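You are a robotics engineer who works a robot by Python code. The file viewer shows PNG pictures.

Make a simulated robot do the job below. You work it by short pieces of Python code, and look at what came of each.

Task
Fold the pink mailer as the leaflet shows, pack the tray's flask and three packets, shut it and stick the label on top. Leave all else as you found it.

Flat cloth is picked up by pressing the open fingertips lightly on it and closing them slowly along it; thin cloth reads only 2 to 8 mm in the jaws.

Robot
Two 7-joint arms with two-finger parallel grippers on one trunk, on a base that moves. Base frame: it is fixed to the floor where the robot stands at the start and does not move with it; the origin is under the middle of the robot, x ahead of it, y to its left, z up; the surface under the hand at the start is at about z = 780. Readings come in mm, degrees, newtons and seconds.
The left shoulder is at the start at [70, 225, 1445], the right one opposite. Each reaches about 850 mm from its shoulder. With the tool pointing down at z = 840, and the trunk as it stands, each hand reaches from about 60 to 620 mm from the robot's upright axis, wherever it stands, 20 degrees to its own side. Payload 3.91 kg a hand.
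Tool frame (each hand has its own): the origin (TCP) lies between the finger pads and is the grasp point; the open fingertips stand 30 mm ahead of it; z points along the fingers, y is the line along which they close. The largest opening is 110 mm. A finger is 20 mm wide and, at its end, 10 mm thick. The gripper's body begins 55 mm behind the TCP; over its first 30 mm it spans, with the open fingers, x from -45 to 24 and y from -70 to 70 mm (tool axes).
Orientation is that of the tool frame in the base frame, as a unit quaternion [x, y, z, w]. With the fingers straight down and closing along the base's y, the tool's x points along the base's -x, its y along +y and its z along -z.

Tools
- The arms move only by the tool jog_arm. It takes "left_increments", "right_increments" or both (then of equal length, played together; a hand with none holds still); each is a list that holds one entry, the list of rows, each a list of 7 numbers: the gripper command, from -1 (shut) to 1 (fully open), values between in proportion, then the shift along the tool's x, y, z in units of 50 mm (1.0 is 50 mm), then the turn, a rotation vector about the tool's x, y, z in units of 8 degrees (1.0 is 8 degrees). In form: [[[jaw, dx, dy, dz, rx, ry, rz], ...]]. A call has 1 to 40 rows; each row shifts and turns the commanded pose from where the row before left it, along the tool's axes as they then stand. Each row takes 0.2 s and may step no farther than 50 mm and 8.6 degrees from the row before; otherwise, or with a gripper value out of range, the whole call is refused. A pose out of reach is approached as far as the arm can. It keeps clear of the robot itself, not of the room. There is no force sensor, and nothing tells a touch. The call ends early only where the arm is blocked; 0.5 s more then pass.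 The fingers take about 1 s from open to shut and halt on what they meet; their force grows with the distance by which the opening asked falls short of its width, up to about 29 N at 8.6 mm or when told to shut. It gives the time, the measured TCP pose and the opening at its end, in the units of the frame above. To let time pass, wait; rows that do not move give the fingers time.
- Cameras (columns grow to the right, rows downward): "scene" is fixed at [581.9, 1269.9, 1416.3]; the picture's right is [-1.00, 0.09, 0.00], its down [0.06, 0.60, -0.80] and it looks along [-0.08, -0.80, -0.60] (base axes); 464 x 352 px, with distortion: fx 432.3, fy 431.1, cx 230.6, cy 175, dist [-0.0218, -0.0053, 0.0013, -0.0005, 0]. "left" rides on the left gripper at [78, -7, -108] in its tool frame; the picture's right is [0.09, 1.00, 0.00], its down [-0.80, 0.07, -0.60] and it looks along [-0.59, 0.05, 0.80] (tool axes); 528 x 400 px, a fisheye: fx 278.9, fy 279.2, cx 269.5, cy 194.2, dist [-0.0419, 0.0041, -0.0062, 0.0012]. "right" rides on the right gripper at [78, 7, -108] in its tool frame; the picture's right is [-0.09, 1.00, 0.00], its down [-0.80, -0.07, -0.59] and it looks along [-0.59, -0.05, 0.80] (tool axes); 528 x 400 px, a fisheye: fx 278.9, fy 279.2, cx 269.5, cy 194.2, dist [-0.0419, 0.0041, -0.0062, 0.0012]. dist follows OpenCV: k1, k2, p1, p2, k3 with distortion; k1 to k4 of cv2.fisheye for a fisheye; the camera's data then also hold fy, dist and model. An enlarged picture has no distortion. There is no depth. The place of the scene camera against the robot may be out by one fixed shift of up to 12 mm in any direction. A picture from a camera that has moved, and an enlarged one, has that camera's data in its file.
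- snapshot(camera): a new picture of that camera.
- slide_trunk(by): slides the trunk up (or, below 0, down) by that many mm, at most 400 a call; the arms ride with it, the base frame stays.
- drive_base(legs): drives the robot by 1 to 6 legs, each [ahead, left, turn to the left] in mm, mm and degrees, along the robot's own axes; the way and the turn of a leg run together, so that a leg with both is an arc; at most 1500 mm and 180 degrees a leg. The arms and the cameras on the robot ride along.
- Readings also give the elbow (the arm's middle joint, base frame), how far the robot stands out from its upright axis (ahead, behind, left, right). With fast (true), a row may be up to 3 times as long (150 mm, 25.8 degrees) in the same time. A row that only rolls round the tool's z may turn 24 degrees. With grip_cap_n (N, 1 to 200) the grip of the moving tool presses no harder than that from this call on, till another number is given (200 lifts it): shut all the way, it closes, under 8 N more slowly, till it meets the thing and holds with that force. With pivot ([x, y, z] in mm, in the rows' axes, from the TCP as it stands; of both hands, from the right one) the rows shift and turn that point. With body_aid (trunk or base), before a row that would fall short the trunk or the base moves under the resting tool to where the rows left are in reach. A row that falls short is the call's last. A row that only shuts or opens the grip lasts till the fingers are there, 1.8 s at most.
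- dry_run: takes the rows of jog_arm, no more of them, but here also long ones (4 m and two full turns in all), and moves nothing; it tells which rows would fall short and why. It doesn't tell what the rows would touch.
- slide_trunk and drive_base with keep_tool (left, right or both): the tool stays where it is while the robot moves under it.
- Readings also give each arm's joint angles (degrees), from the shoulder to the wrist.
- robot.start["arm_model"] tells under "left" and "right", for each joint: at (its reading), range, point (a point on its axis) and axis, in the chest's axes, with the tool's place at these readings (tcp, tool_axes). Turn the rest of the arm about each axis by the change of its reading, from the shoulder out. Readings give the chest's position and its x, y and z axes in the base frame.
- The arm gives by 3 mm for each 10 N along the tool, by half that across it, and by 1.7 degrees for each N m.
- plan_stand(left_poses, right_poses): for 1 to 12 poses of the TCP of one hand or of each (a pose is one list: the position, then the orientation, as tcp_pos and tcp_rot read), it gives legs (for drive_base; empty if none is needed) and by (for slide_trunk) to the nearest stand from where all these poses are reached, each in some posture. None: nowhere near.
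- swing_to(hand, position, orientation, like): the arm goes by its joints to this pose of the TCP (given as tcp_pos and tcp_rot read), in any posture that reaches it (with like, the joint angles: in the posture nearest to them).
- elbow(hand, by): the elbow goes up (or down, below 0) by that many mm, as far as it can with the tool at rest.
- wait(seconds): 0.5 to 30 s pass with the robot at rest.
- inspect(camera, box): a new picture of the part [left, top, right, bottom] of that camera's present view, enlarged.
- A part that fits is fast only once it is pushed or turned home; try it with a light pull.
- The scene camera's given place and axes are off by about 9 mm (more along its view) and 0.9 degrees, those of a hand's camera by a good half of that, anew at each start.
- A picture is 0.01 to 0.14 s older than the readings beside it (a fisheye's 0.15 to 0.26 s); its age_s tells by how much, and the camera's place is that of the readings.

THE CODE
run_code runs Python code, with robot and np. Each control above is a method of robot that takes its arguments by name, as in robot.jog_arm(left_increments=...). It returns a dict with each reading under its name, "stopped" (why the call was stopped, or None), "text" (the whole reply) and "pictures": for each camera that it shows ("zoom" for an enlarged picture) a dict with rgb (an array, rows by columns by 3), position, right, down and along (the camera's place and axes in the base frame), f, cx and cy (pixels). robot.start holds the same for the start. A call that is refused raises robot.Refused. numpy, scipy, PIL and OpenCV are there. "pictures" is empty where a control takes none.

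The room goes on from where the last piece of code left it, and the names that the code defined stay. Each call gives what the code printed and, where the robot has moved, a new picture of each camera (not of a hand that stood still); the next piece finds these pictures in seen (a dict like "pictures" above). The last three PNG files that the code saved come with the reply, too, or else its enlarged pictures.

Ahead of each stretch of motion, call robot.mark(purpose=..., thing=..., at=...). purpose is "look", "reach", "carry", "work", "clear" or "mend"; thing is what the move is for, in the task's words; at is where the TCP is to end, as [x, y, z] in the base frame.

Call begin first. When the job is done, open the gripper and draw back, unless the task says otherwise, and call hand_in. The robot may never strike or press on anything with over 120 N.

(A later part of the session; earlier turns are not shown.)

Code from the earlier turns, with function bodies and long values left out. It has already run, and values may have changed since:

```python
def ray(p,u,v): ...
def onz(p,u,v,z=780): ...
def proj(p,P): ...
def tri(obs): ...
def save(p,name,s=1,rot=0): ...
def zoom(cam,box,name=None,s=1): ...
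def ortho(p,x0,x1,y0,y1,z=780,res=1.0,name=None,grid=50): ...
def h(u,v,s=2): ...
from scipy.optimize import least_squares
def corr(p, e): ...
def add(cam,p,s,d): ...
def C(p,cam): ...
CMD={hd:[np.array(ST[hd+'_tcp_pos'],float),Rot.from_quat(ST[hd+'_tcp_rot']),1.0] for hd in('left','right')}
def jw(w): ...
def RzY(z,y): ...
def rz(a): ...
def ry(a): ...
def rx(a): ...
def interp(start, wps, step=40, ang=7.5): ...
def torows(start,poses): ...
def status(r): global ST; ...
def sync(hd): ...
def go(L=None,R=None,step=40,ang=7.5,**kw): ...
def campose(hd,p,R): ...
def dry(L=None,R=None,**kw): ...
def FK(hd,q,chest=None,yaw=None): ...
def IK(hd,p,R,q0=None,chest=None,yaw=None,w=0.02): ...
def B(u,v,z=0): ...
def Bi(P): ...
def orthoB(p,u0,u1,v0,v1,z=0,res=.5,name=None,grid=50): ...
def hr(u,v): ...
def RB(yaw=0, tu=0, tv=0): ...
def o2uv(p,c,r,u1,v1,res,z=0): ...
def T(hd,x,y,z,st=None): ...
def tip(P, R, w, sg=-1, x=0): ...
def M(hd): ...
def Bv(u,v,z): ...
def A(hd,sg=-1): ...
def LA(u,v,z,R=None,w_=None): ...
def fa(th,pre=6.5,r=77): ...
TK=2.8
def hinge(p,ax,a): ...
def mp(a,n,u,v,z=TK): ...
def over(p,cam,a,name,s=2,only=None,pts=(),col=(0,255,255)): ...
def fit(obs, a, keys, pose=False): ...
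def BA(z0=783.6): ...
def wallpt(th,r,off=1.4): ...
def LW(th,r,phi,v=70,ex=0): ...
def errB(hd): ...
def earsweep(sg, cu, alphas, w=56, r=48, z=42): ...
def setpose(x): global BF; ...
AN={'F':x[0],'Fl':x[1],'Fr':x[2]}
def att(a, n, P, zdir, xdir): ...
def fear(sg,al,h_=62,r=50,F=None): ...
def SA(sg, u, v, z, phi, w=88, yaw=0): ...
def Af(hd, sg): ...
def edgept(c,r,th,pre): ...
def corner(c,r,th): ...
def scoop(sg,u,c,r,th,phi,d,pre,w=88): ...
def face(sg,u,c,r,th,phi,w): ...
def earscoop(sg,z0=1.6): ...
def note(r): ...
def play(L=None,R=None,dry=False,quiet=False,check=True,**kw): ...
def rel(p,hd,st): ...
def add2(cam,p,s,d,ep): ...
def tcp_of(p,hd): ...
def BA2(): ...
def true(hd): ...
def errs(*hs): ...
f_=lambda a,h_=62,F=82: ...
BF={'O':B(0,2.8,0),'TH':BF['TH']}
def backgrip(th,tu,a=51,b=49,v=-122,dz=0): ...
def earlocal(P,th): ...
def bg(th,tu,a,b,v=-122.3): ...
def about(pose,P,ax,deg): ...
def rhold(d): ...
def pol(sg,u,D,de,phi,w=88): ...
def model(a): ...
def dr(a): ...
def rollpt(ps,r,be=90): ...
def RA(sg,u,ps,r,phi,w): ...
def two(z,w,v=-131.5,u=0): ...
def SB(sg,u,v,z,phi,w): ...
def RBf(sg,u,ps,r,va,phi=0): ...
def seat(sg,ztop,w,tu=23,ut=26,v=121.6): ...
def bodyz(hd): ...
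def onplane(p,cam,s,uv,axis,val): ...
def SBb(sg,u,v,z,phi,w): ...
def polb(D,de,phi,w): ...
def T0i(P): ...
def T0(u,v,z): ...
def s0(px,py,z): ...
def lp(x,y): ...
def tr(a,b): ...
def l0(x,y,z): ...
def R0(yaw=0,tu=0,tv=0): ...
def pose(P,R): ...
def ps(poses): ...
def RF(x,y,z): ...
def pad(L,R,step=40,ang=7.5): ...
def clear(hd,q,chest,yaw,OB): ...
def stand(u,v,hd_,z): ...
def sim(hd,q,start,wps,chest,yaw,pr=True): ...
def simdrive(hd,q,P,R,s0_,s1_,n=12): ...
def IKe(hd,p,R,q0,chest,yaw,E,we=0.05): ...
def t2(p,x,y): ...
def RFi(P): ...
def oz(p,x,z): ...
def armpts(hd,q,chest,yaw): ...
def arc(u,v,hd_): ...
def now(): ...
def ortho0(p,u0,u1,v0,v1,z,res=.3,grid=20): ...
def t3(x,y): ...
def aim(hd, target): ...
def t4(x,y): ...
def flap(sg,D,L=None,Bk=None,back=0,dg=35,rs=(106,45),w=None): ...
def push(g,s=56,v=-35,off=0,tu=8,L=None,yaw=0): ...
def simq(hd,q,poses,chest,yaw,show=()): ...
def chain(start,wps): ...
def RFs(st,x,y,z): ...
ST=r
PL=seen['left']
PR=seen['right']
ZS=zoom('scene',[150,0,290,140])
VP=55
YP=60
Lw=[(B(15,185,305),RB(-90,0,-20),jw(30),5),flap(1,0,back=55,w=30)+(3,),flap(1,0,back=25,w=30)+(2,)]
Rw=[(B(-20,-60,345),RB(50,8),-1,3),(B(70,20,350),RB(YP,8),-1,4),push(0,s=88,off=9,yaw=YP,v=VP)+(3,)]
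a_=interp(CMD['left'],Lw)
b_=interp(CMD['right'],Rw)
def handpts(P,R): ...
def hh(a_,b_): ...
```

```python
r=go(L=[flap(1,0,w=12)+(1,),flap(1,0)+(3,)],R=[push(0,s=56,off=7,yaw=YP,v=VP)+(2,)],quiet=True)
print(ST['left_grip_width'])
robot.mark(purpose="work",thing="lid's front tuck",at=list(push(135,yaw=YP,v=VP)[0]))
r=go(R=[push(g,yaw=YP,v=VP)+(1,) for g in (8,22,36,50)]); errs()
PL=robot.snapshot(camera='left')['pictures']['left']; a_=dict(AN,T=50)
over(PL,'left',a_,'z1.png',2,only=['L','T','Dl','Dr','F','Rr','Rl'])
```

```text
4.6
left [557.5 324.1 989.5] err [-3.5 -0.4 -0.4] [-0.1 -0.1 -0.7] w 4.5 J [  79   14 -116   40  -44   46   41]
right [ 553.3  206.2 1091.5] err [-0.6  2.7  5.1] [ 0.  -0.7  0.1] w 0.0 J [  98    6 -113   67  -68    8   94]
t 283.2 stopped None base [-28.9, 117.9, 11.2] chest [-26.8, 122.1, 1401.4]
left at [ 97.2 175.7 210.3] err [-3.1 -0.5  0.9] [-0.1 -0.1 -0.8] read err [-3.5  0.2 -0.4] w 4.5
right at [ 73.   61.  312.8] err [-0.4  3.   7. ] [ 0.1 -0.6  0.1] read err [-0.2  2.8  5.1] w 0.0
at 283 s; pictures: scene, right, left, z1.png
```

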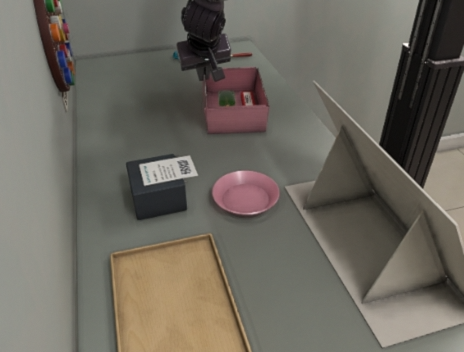

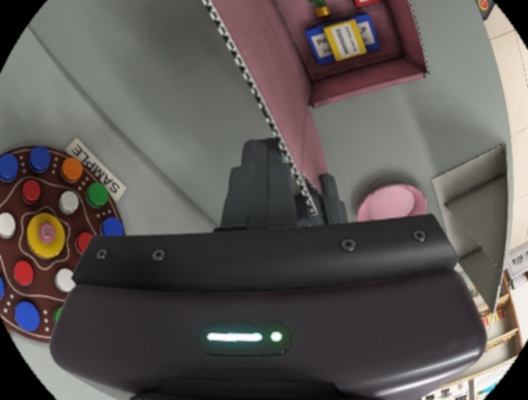

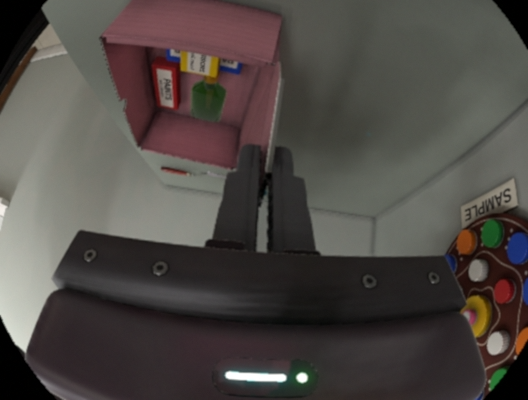

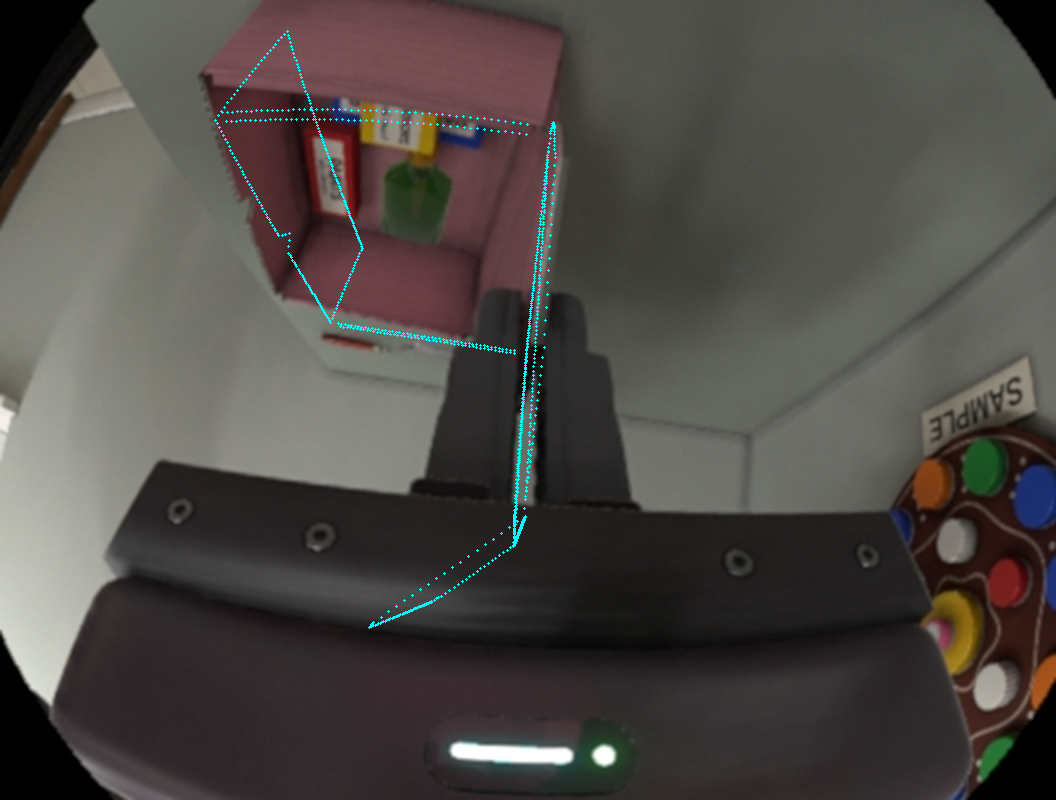

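```python
PL=seen['left']; PR=seen['right']
ZS=zoom('scene',[150,0,290,140],'z1.png',2)
save(PR,'z2.png',2); save(PL,'z3.png',2)
```

```text
at 283 s; pictures: z1.png, z2.png, z3.png
```

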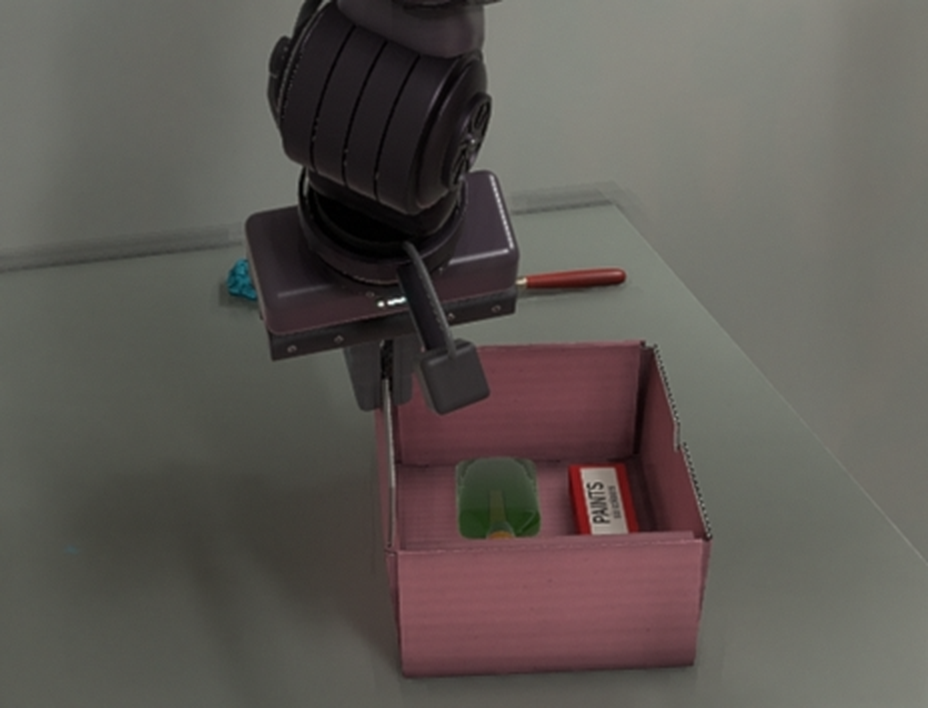

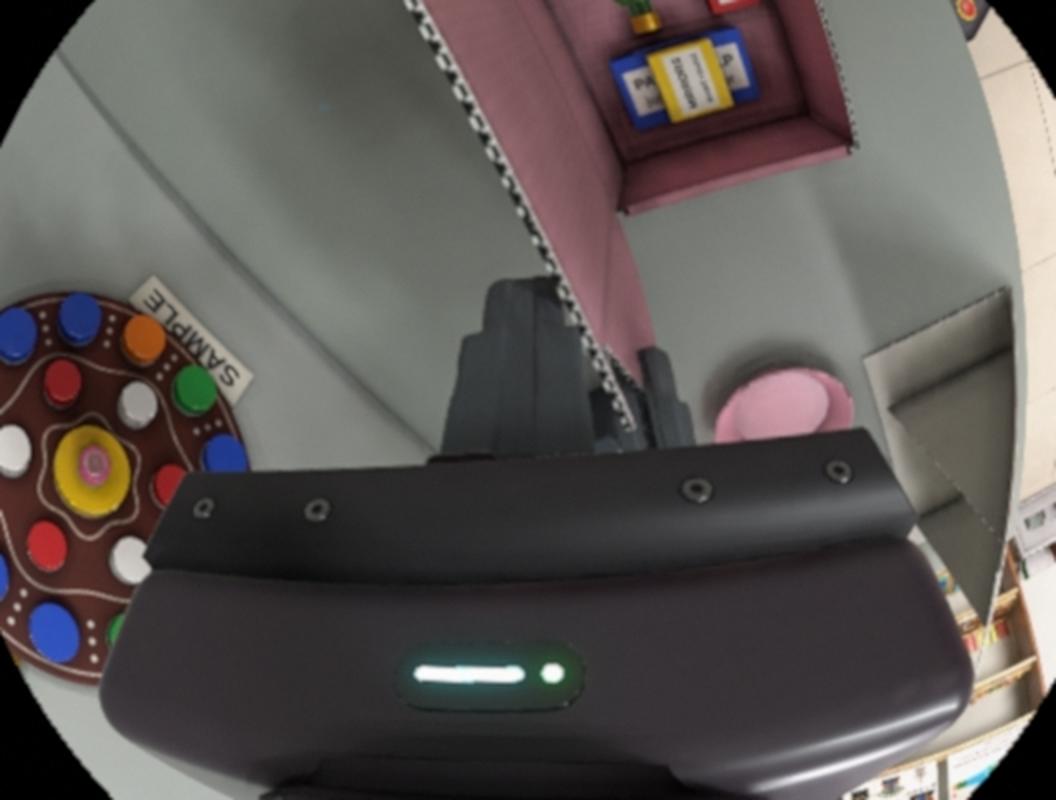

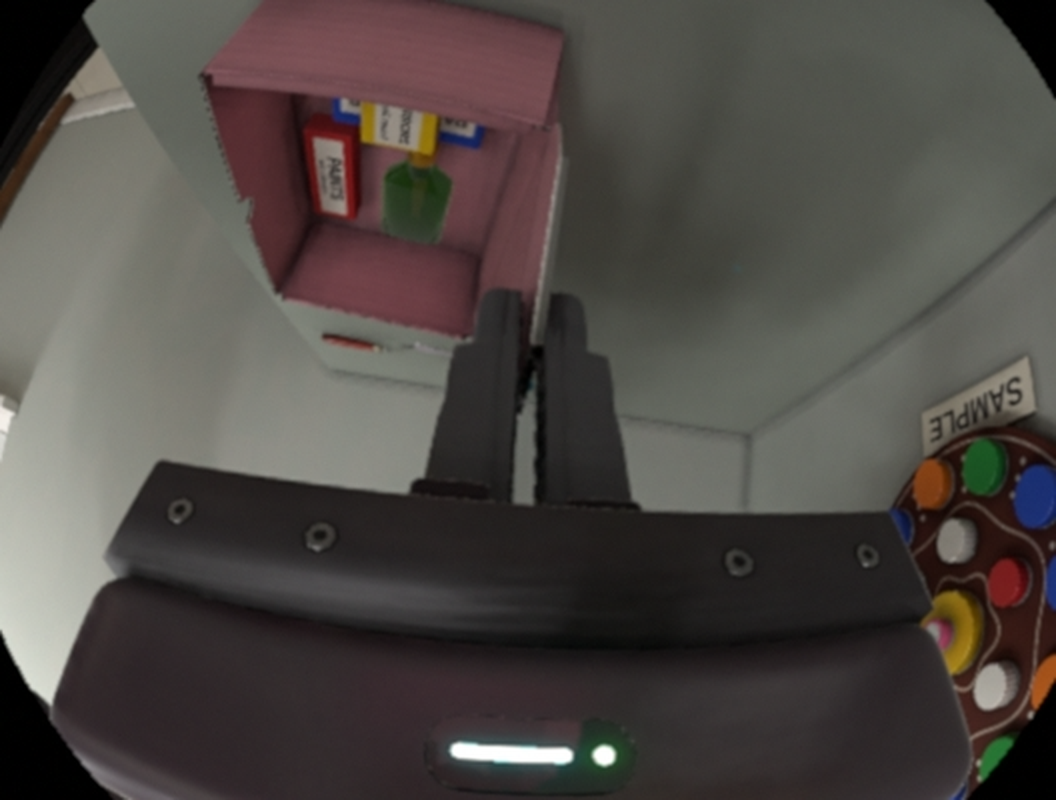

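```python
obs=[(PL,'left',2,(205,80),'F',-156,123),(PL,'left',2,(276,290),'F',-156,-123),(PL,'left',2,(557,126),'L',157.5,114),(PL,'left',2,(474,338),'L',157.5,-114),
     (ZS,'scene',2,(404,675),'Sl',81,125.5),(ZS,'scene',2,(694,663),'Sl',-81,125.5),(ZS,'scene',2,(706,537),'F',-156,123),(ZS,'scene',2,(652,346),'F',-156,-123),
     (PR,'right',2,(853,150),'F',-156,123),(PR,'right',2,(620,213),'L',157.5,114),(PR,'right',2,(624,405),'T',377,104),(PL,'left',2,(537,345),'Dl',281,182)]
x=fit(obs,dict(AN,T=20),['F','B','L','T','Dl'],pose=True)
BFold=dict(BF); setpose(x); a_=dict(AN,**dict(zip(['F','B','L','T','Dl'],x[:5])))
over(PR,'right',a_,'z1.png',2,only=['L','T','Dl','Dr','F','Rr','Rl','base']); over(PL,'left',a_,'z2.png',2,only=['L','T','Dl','Dr','F','Rr','Rl','base'])
BFnew=dict(BF); BF=BFold
```

```text
{'F': 86.4, 'B': 83.7, 'L': -4.7, 'T': 50.8, 'Dl': 20.6, 'du': -17.5, 'dv': 23.1, 'dth': -9.7} res [-4. -9.  4.  6. -8. 14.  5. -2.  1.  6.  5.  3.  3.  4. -6. -0.  3.  2.
 -6. -2.  6.  7.  1. 12.]
{'O': array([470.1, 154. , 780.5]), 'TH': np.float64(-0.23122749158498834)}
at 283 s; pictures: z1.png, z2.png
```

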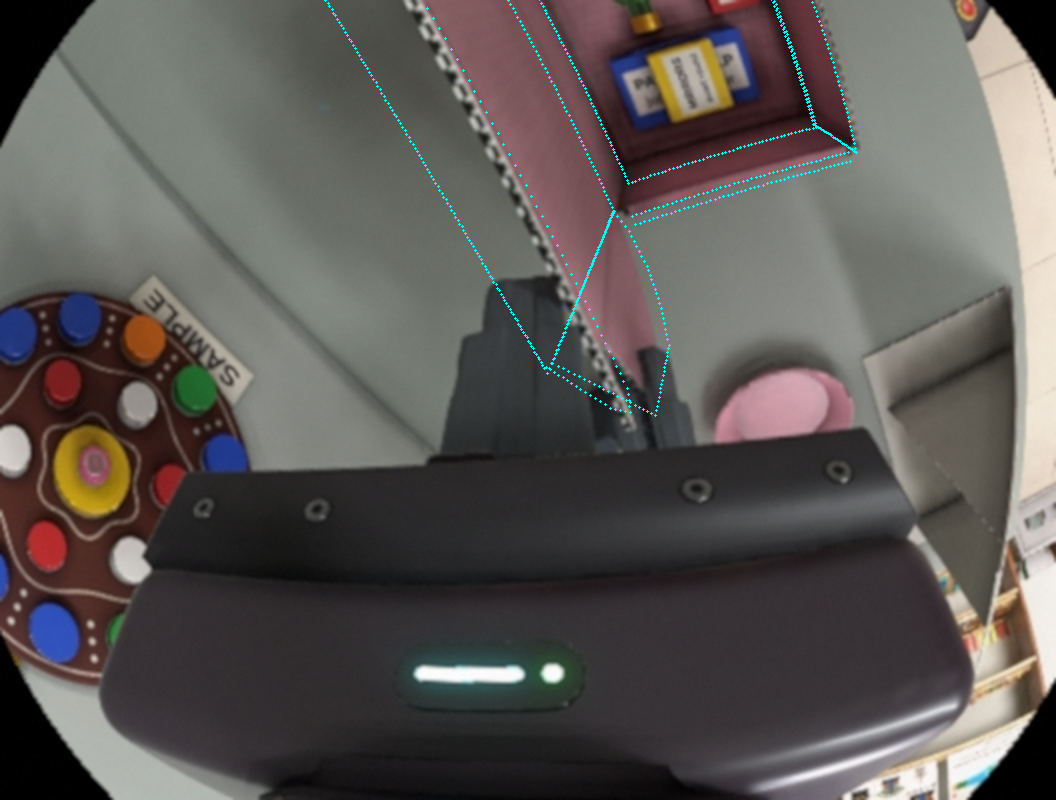

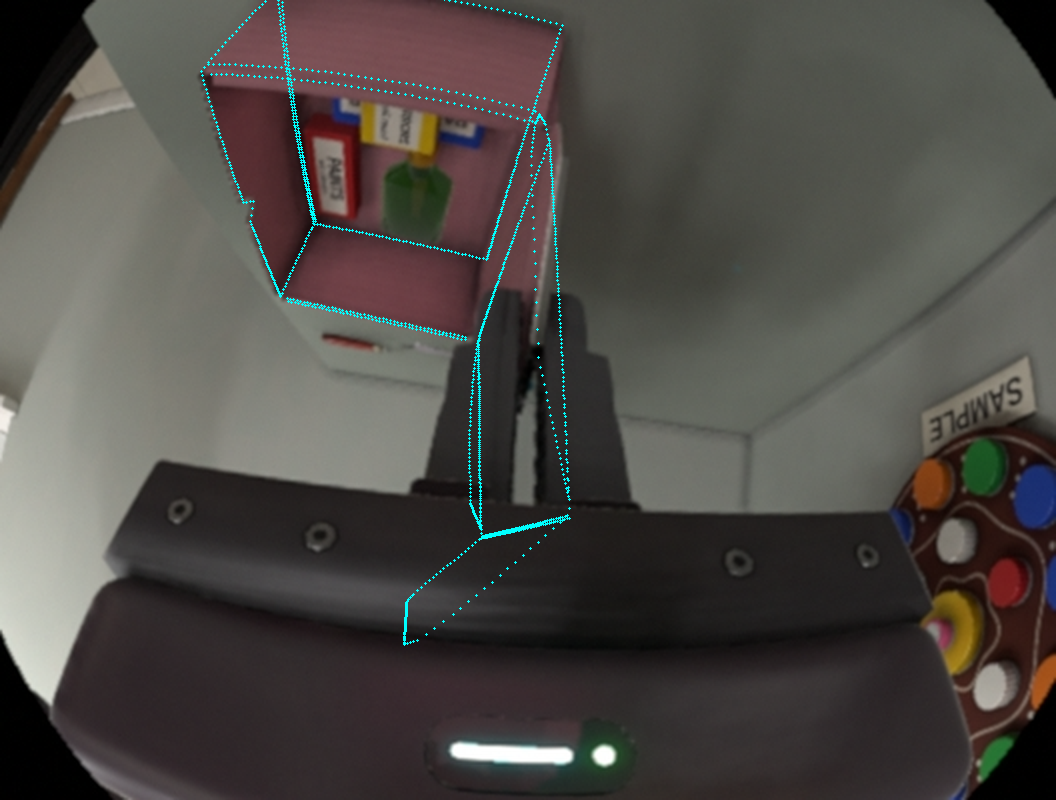

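```python
def fit2(obs,lines,a,keys,extra=None,pose=True,prior=None):
    def W(b,x,n,u,v,z=TK):
        X=mp(b,n,u,v,z)
        if pose: X=rz(x[-1]).apply(X)+[x[-3],x[-2],0]
        return B(*X)
    cams={}
    def cam(p,c):
        if id(p) not in cams: cams[id(p)]=C(p,c)
        return cams[id(p)]
    def f(x):
        b=dict(a); b.update(zip(keys,x)); r=[]
        for p,c,s,uv,n,u,v in obs: r+=list((proj(cam(p,c),W(b,x,n,u,v))[0]-h(*uv,s))*s)
        for p,c,s,uvs,n,p0,p1 in lines:
            q=cam(p,c); o=np.array(q['position']); nn=np.cross(W(b,x,n,*p0)-o,W(b,x,n,*p1)-o); nn/=np.linalg.norm(nn)
            r+=[ray(q,*h(*uv,s))@nn*q['f']*s for uv in uvs]
        if extra: r+=list(extra(lambda *k:W(b,x,*k)))
        if prior: r+=[(b[k]-a[k])*w for k,w in prior.items()]
        return np.array(r)
    s_=least_squares(f,[a.get(k,0) for k in keys]+([0,0,0] if pose else []))
    print(dict(zip(list(keys)+['du','dv','dth'],np.round(s_.x,1).tolist())),'res',s_.fun.round())
    return s_.x
TL,RL=true('left')
obs=obs[:10]
lines=[(PR,'right',2,[(413,0),(485,142),(560,285)],'T',(383,-90,1.4),(383,90,1.4)),(PR,'right',2,[(610,225),(600,320)],'L',(157.5,114),(312,114)),
       (PR,'right',2,[(545,5),(615,160)],'B',(79,-100),(79,100))]
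ex=lambda W:[3*RL.inv().apply(W('Dl',272,168,1.4)-TL)[1]]
x=fit2(obs,lines,dict(AN,T=5),['F','B','L','T','Dl'],ex,prior={'Dl':.5})
BFold=dict(BF); setpose(x); a_=dict(AN,**dict(zip(['F','B','L','T','Dl'],x[:5])))
over(PR,'right',a_,'z1.png',2,only=['L','T','Dl','Dr','F','Rr','Rl','base']); over(PL,'left',a_,'z2.png',2,only=['L','T','Dl','Dr','F','Rr','Rl','base'])
BFnew=dict(BF); BF=BFold
```

```text
{'F': 85.9, 'B': 84.6, 'L': 3.2, 'T': 22.3, 'Dl': 6.7, 'du': -17.0, 'dv': 22.9, 'dth': -10.2} res [ -3. -10.   3.   6.  -8.  15.   3.  -2.  -2.   5.   3.   4.   2.   5.
  -4.   0.   2.   3.  -7.  -3.  -4.   2.   2.   1.   1.  -1.   3.   1.
   3.]
{'O': array([470.6, 154. , 780.5]), 'TH': np.float64(-0.6777596828809216)}
at 283 s; pictures: z1.png, z2.png
```

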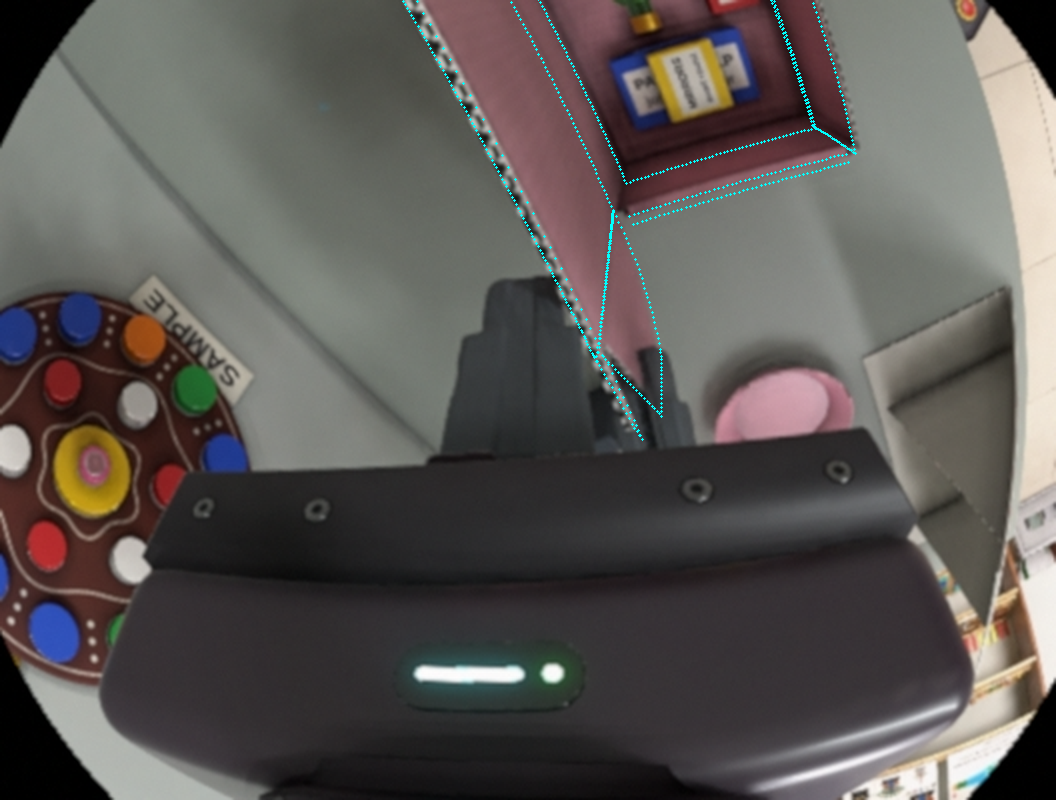

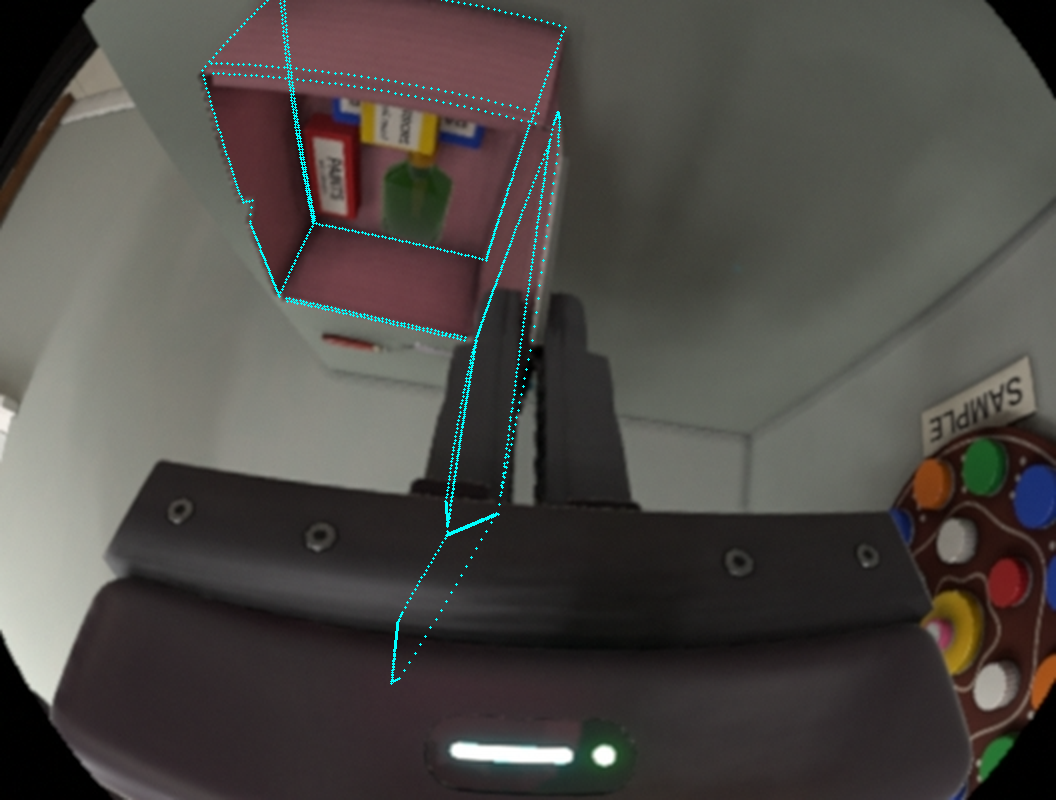

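```python
BF=dict(BFnew); AN.update(F=85.5,B=84,L=1.5,T=0,Dl=0)
VP=84; YP=70
Rw=[push(0,s=58,off=10,yaw=YP,v=VP)+(2,)]
print(np.round(Bi(CMD['right'][0])),np.round(Bi(Rw[0][0])),hh([CMD['left']],Rw))
robot.mark(purpose="mend",thing="lid's front tuck",at=list(Rw[0][0]))
r=go(R=Rw); errs()
PL=robot.snapshot(camera='left')['pictures']['left']; PR=robot.snapshot(camera='right')['pictures']['right']
ZS=zoom('scene',[150,0,290,140]); ON=['L','T','Dl','Dr','F','Rr','Rl','base']
over(ZS,'scene',AN,'z1.png',2,only=['F','B','Sl','Rr']);over(PR,'right',AN,'z2.png',2,only=ON); over(PL,'left',AN,'z3.png',2,only=ON)
```

```text
[ 83.  50. 306.] [124.  89. 322.] [65]
left [559.5 325.1 991.6] err [-1.5  0.6  1.7] [-0.4 -0.1 -0.4] w 2.7 J [  79   14 -116   39  -44   47   41]
right [ 597.8  243.1 1103. ] err [2.4 1.8 0.7] [-0.1  0.4  0.3] w 0.0 J [  95  -10 -119   37  -71   19   83]
t 284.7 stopped None base [-28.9, 117.9, 11.1] chest [-24.0, 122.0, 1401.1]
left at [ 88.2 171.4 210.3] err [-0.2 -0.1  0.9] [-0.4 -0.1 -0.5] read err [-1.5  0.6  1.7] w 2.7
right at [124.9  90.9 322.8] err [1.2 2.1 1. ] [0.  0.3 0.3] read err [2.4 1.9 0.7] w 0.0
at 285 s; pictures: scene, right, left, z1.png, z2.png, z3.png
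```

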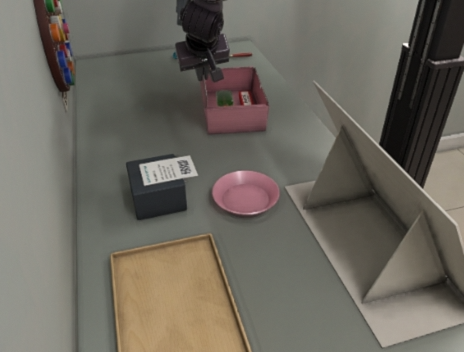

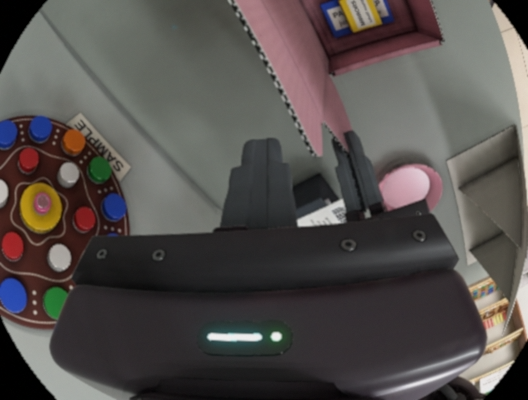

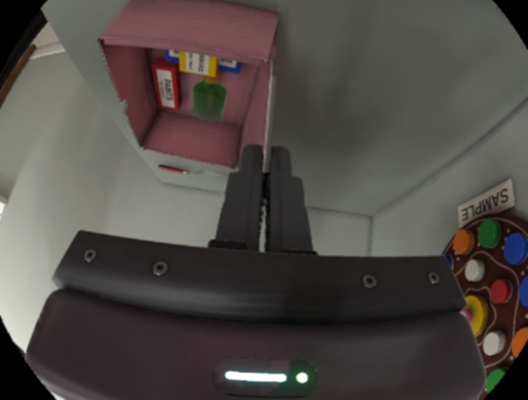

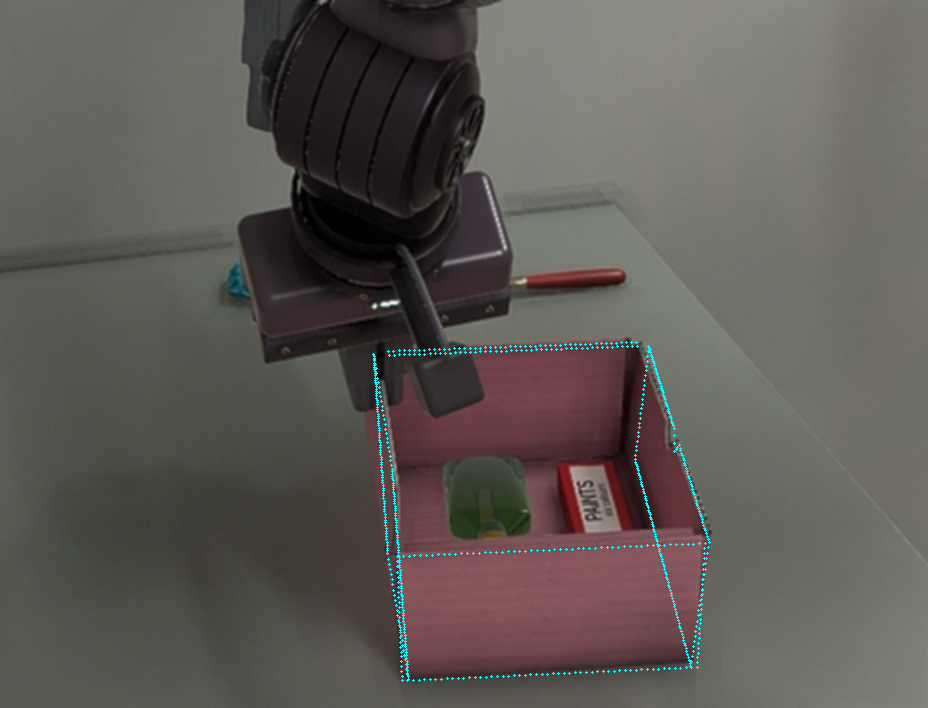

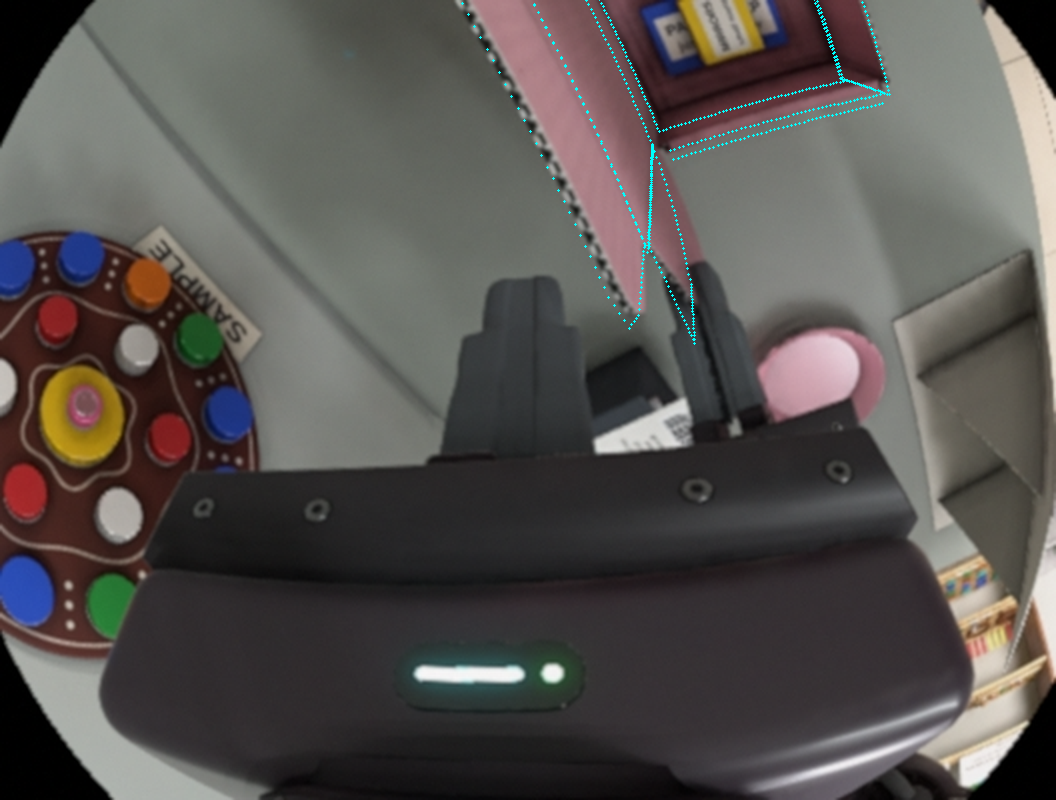

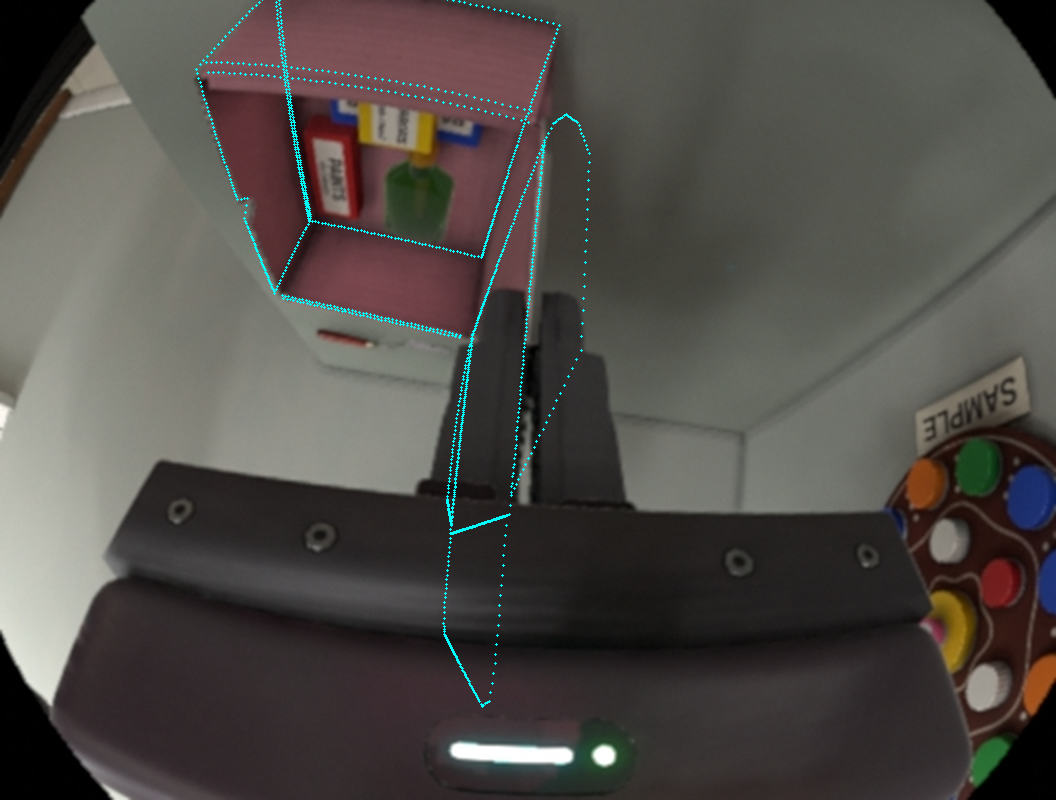

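```python
obs=[(PL,'left',2,(201,81),'F',-156,123),(PL,'left',2,(281,292),'F',-156,-123),(PL,'left',2,(480,336),'L',157.5,-114),
     (ZS,'scene',2,(405,675),'Sl',81,125.5),(ZS,'scene',2,(694,659),'Sl',-81,125.5),(ZS,'scene',2,(705,532),'F',-156,123),(ZS,'scene',2,(639,343),'F',-156,-123),
     (PR,'right',2,(884,87),'F',-156,123),(PR,'right',2,(657,150),'L',157.5,114),(PR,'right',2,(650,245),'L',312,114)]
lines=[(PR,'right',2,[(464,0),(530,118),(590,240)],'T',(383,-90,1.4),(383,90,1.4))]
TL,RL=true('left')
x=fit2(obs,lines,AN,['F','B','L','T','Dl'],ex,prior={'Dl':.1,'B':1})
setpose(x); AN.update(dict(zip(['F','B','L','T','Dl'],x[:5])))
RS=(90,34)
print(np.round(Bi(CMD['left'][0])),np.round(Bi(flap(1,3,rs=RS)[0])))
print(hh([flap(1,3,rs=RS)],[push(g,s=60,yaw=YP,v=VP) for g in (0,30,60,100)]))
```

```text
{'F': 86.5, 'B': 84.3, 'L': 1.6, 'T': 1.7, 'Dl': 6.0, 'du': 2.3, 'dv': -4.0, 'dth': 1.4} res [-2. -4.  1.  5. -2.  0. -2.  3.  2.  2.  1.  4. -2. -1.  2. -1. -5. -9.
  1.  2. -1. -1.  2.  0.  1.  0.]
{'O': array([472.8, 150. , 780.5]), 'TH': np.float64(0.7036367803797703)}
[ 90. 173. 209.] [ 92. 165. 194.]
[66, 61, 58, 52]
at 285 s; pictures: none, as the robot has not moved
```

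```python
DL=4
r=go(L=[(CMD['left'][0],CMD['left'][1],jw(13),1),flap(1,DL,rs=RS,w=13)+(1,),flap(1,DL,rs=RS)+(1,)],quiet=True); print(ST['left_grip_width'])
robot.mark(purpose="work",thing="lid's front tuck",at=list(push(100,s=58,yaw=YP,v=VP)[0]))
r=go(R=[push(g,s=58,yaw=YP,v=VP)+(1,) for g in (10,25,40,55)]); errs()
PL=robot.snapshot(camera='left')['pictures']['left']; PR=robot.snapshot(camera='right')['pictures']['right']; a_=dict(AN,T=55)
ZS=zoom('scene',[150,0,290,140])
over(ZS,'scene',a_,'z1.png',2,only=['F','B','Sl','Rr']);over(PR,'right',a_,'z2.png',2,only=ON); over(PL,'left',a_,'z3.png',2,only=ON)
```

```text
2.3
left [564.  314.7 975.9] err [ 1.7 -1.5  1.4] [-0.4 -0.7 -0.7] w 3.3 J [  78    9 -121   32  -42   51   38]
right [ 532.5  239.7 1087.6] err [-1.1  1.2  3.9] [-0.  -0.4  0. ] w 0.0 J [  97    0 -113   64  -70    8   96]
t 288.2 stopped None base [-28.9, 117.9, 11.2] chest [-24.8, 121.5, 1399.0]
left at [ 94.1 163.5 194.2] err [ 2.6 -1.5  0.2] [-0.3 -0.8 -0.8] read err [ 1.7 -1.5  1.4] w 3.3
right at [ 61.6  89.6 306.1] err [-0.3  1.8  3. ] [-0.  -0.2 -0. ] read err [-1.1  1.2  3.9] w 0.0
at 288 s; pictures: scene, right, left, z1.png, z2.png, z3.png
```

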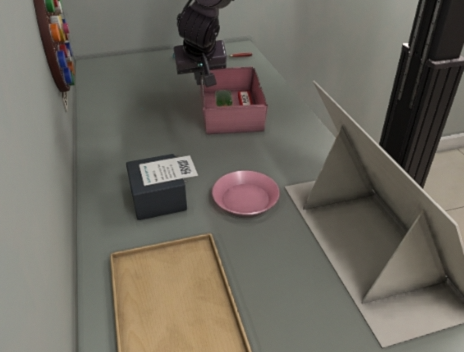

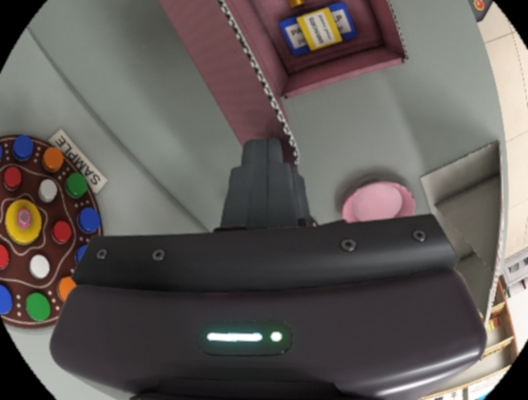

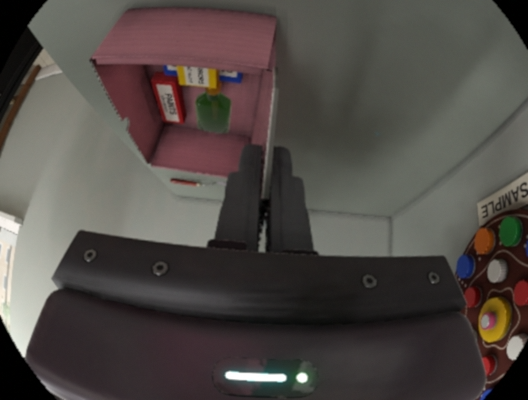

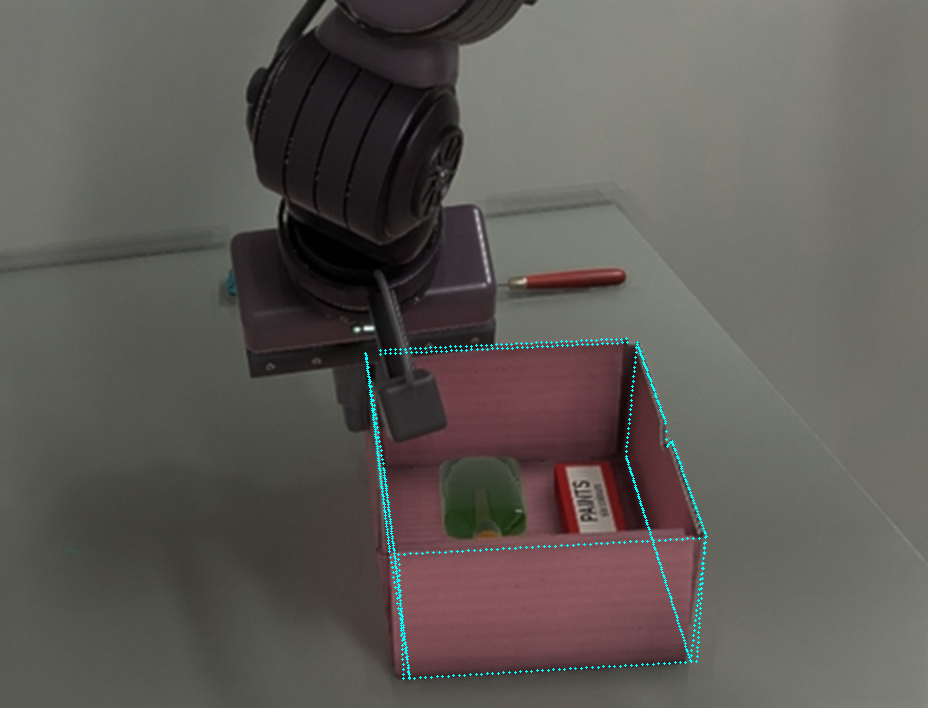

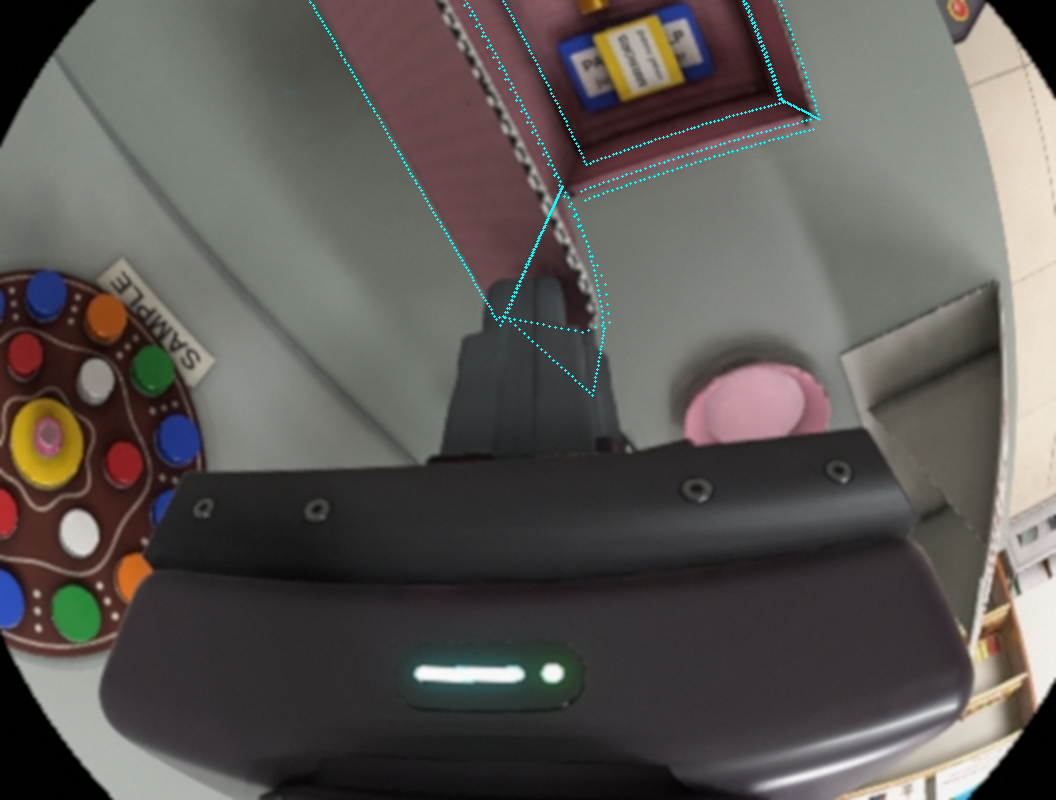

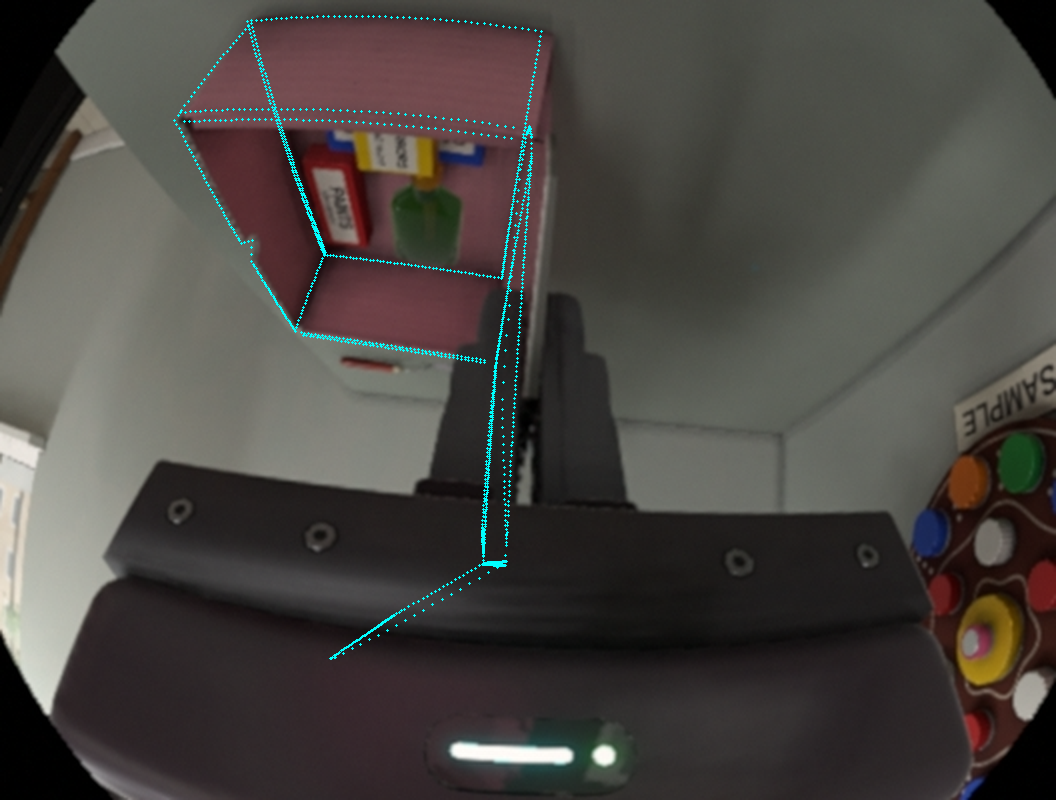

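```python
r=go(R=[push(g,s=58,yaw=YP,v=VP)+(1,) for g in (68,81,94,106)]); errs()
PL=robot.snapshot(camera='left')['pictures']['left']; PR=robot.snapshot(camera='right')['pictures']['right']; a_=dict(AN,T=100)
over(PR,'right',a_,'z2.png',2,only=ON); over(PL,'left',a_,'z3.png',2,only=ON)
```

```text
left [563.9 315.1 975.8] err [ 1.6 -1.1  1.3] [-0.4 -0.6 -0.5] w 3.0 J [  78    9 -121   32  -42   52   38]
right [ 504.5  235.1 1035.4] err [-1.2  0.7  1.8] [-0.  -0.4  0. ] w 0.0 J [  92    2 -114   70  -67    1  100]
t 289.5 stopped None base [-28.9, 117.8, 11.1] chest [-24.9, 121.2, 1399.0]
left at [ 93.4 164.6 196. ] err [ 1.9 -0.5  2. ] [-0.6 -0.6 -0.7] read err [ 1.6 -1.1  1.3] w 3.0
right at [ 31.4  83.3 254.3] err [-2.6 -0.7  1.2] [ 0.1 -0.5 -0.1] read err [-1.2  0.7  1.8] w 0.0
at 289 s; pictures: scene, right, z2.png, z3.png
```

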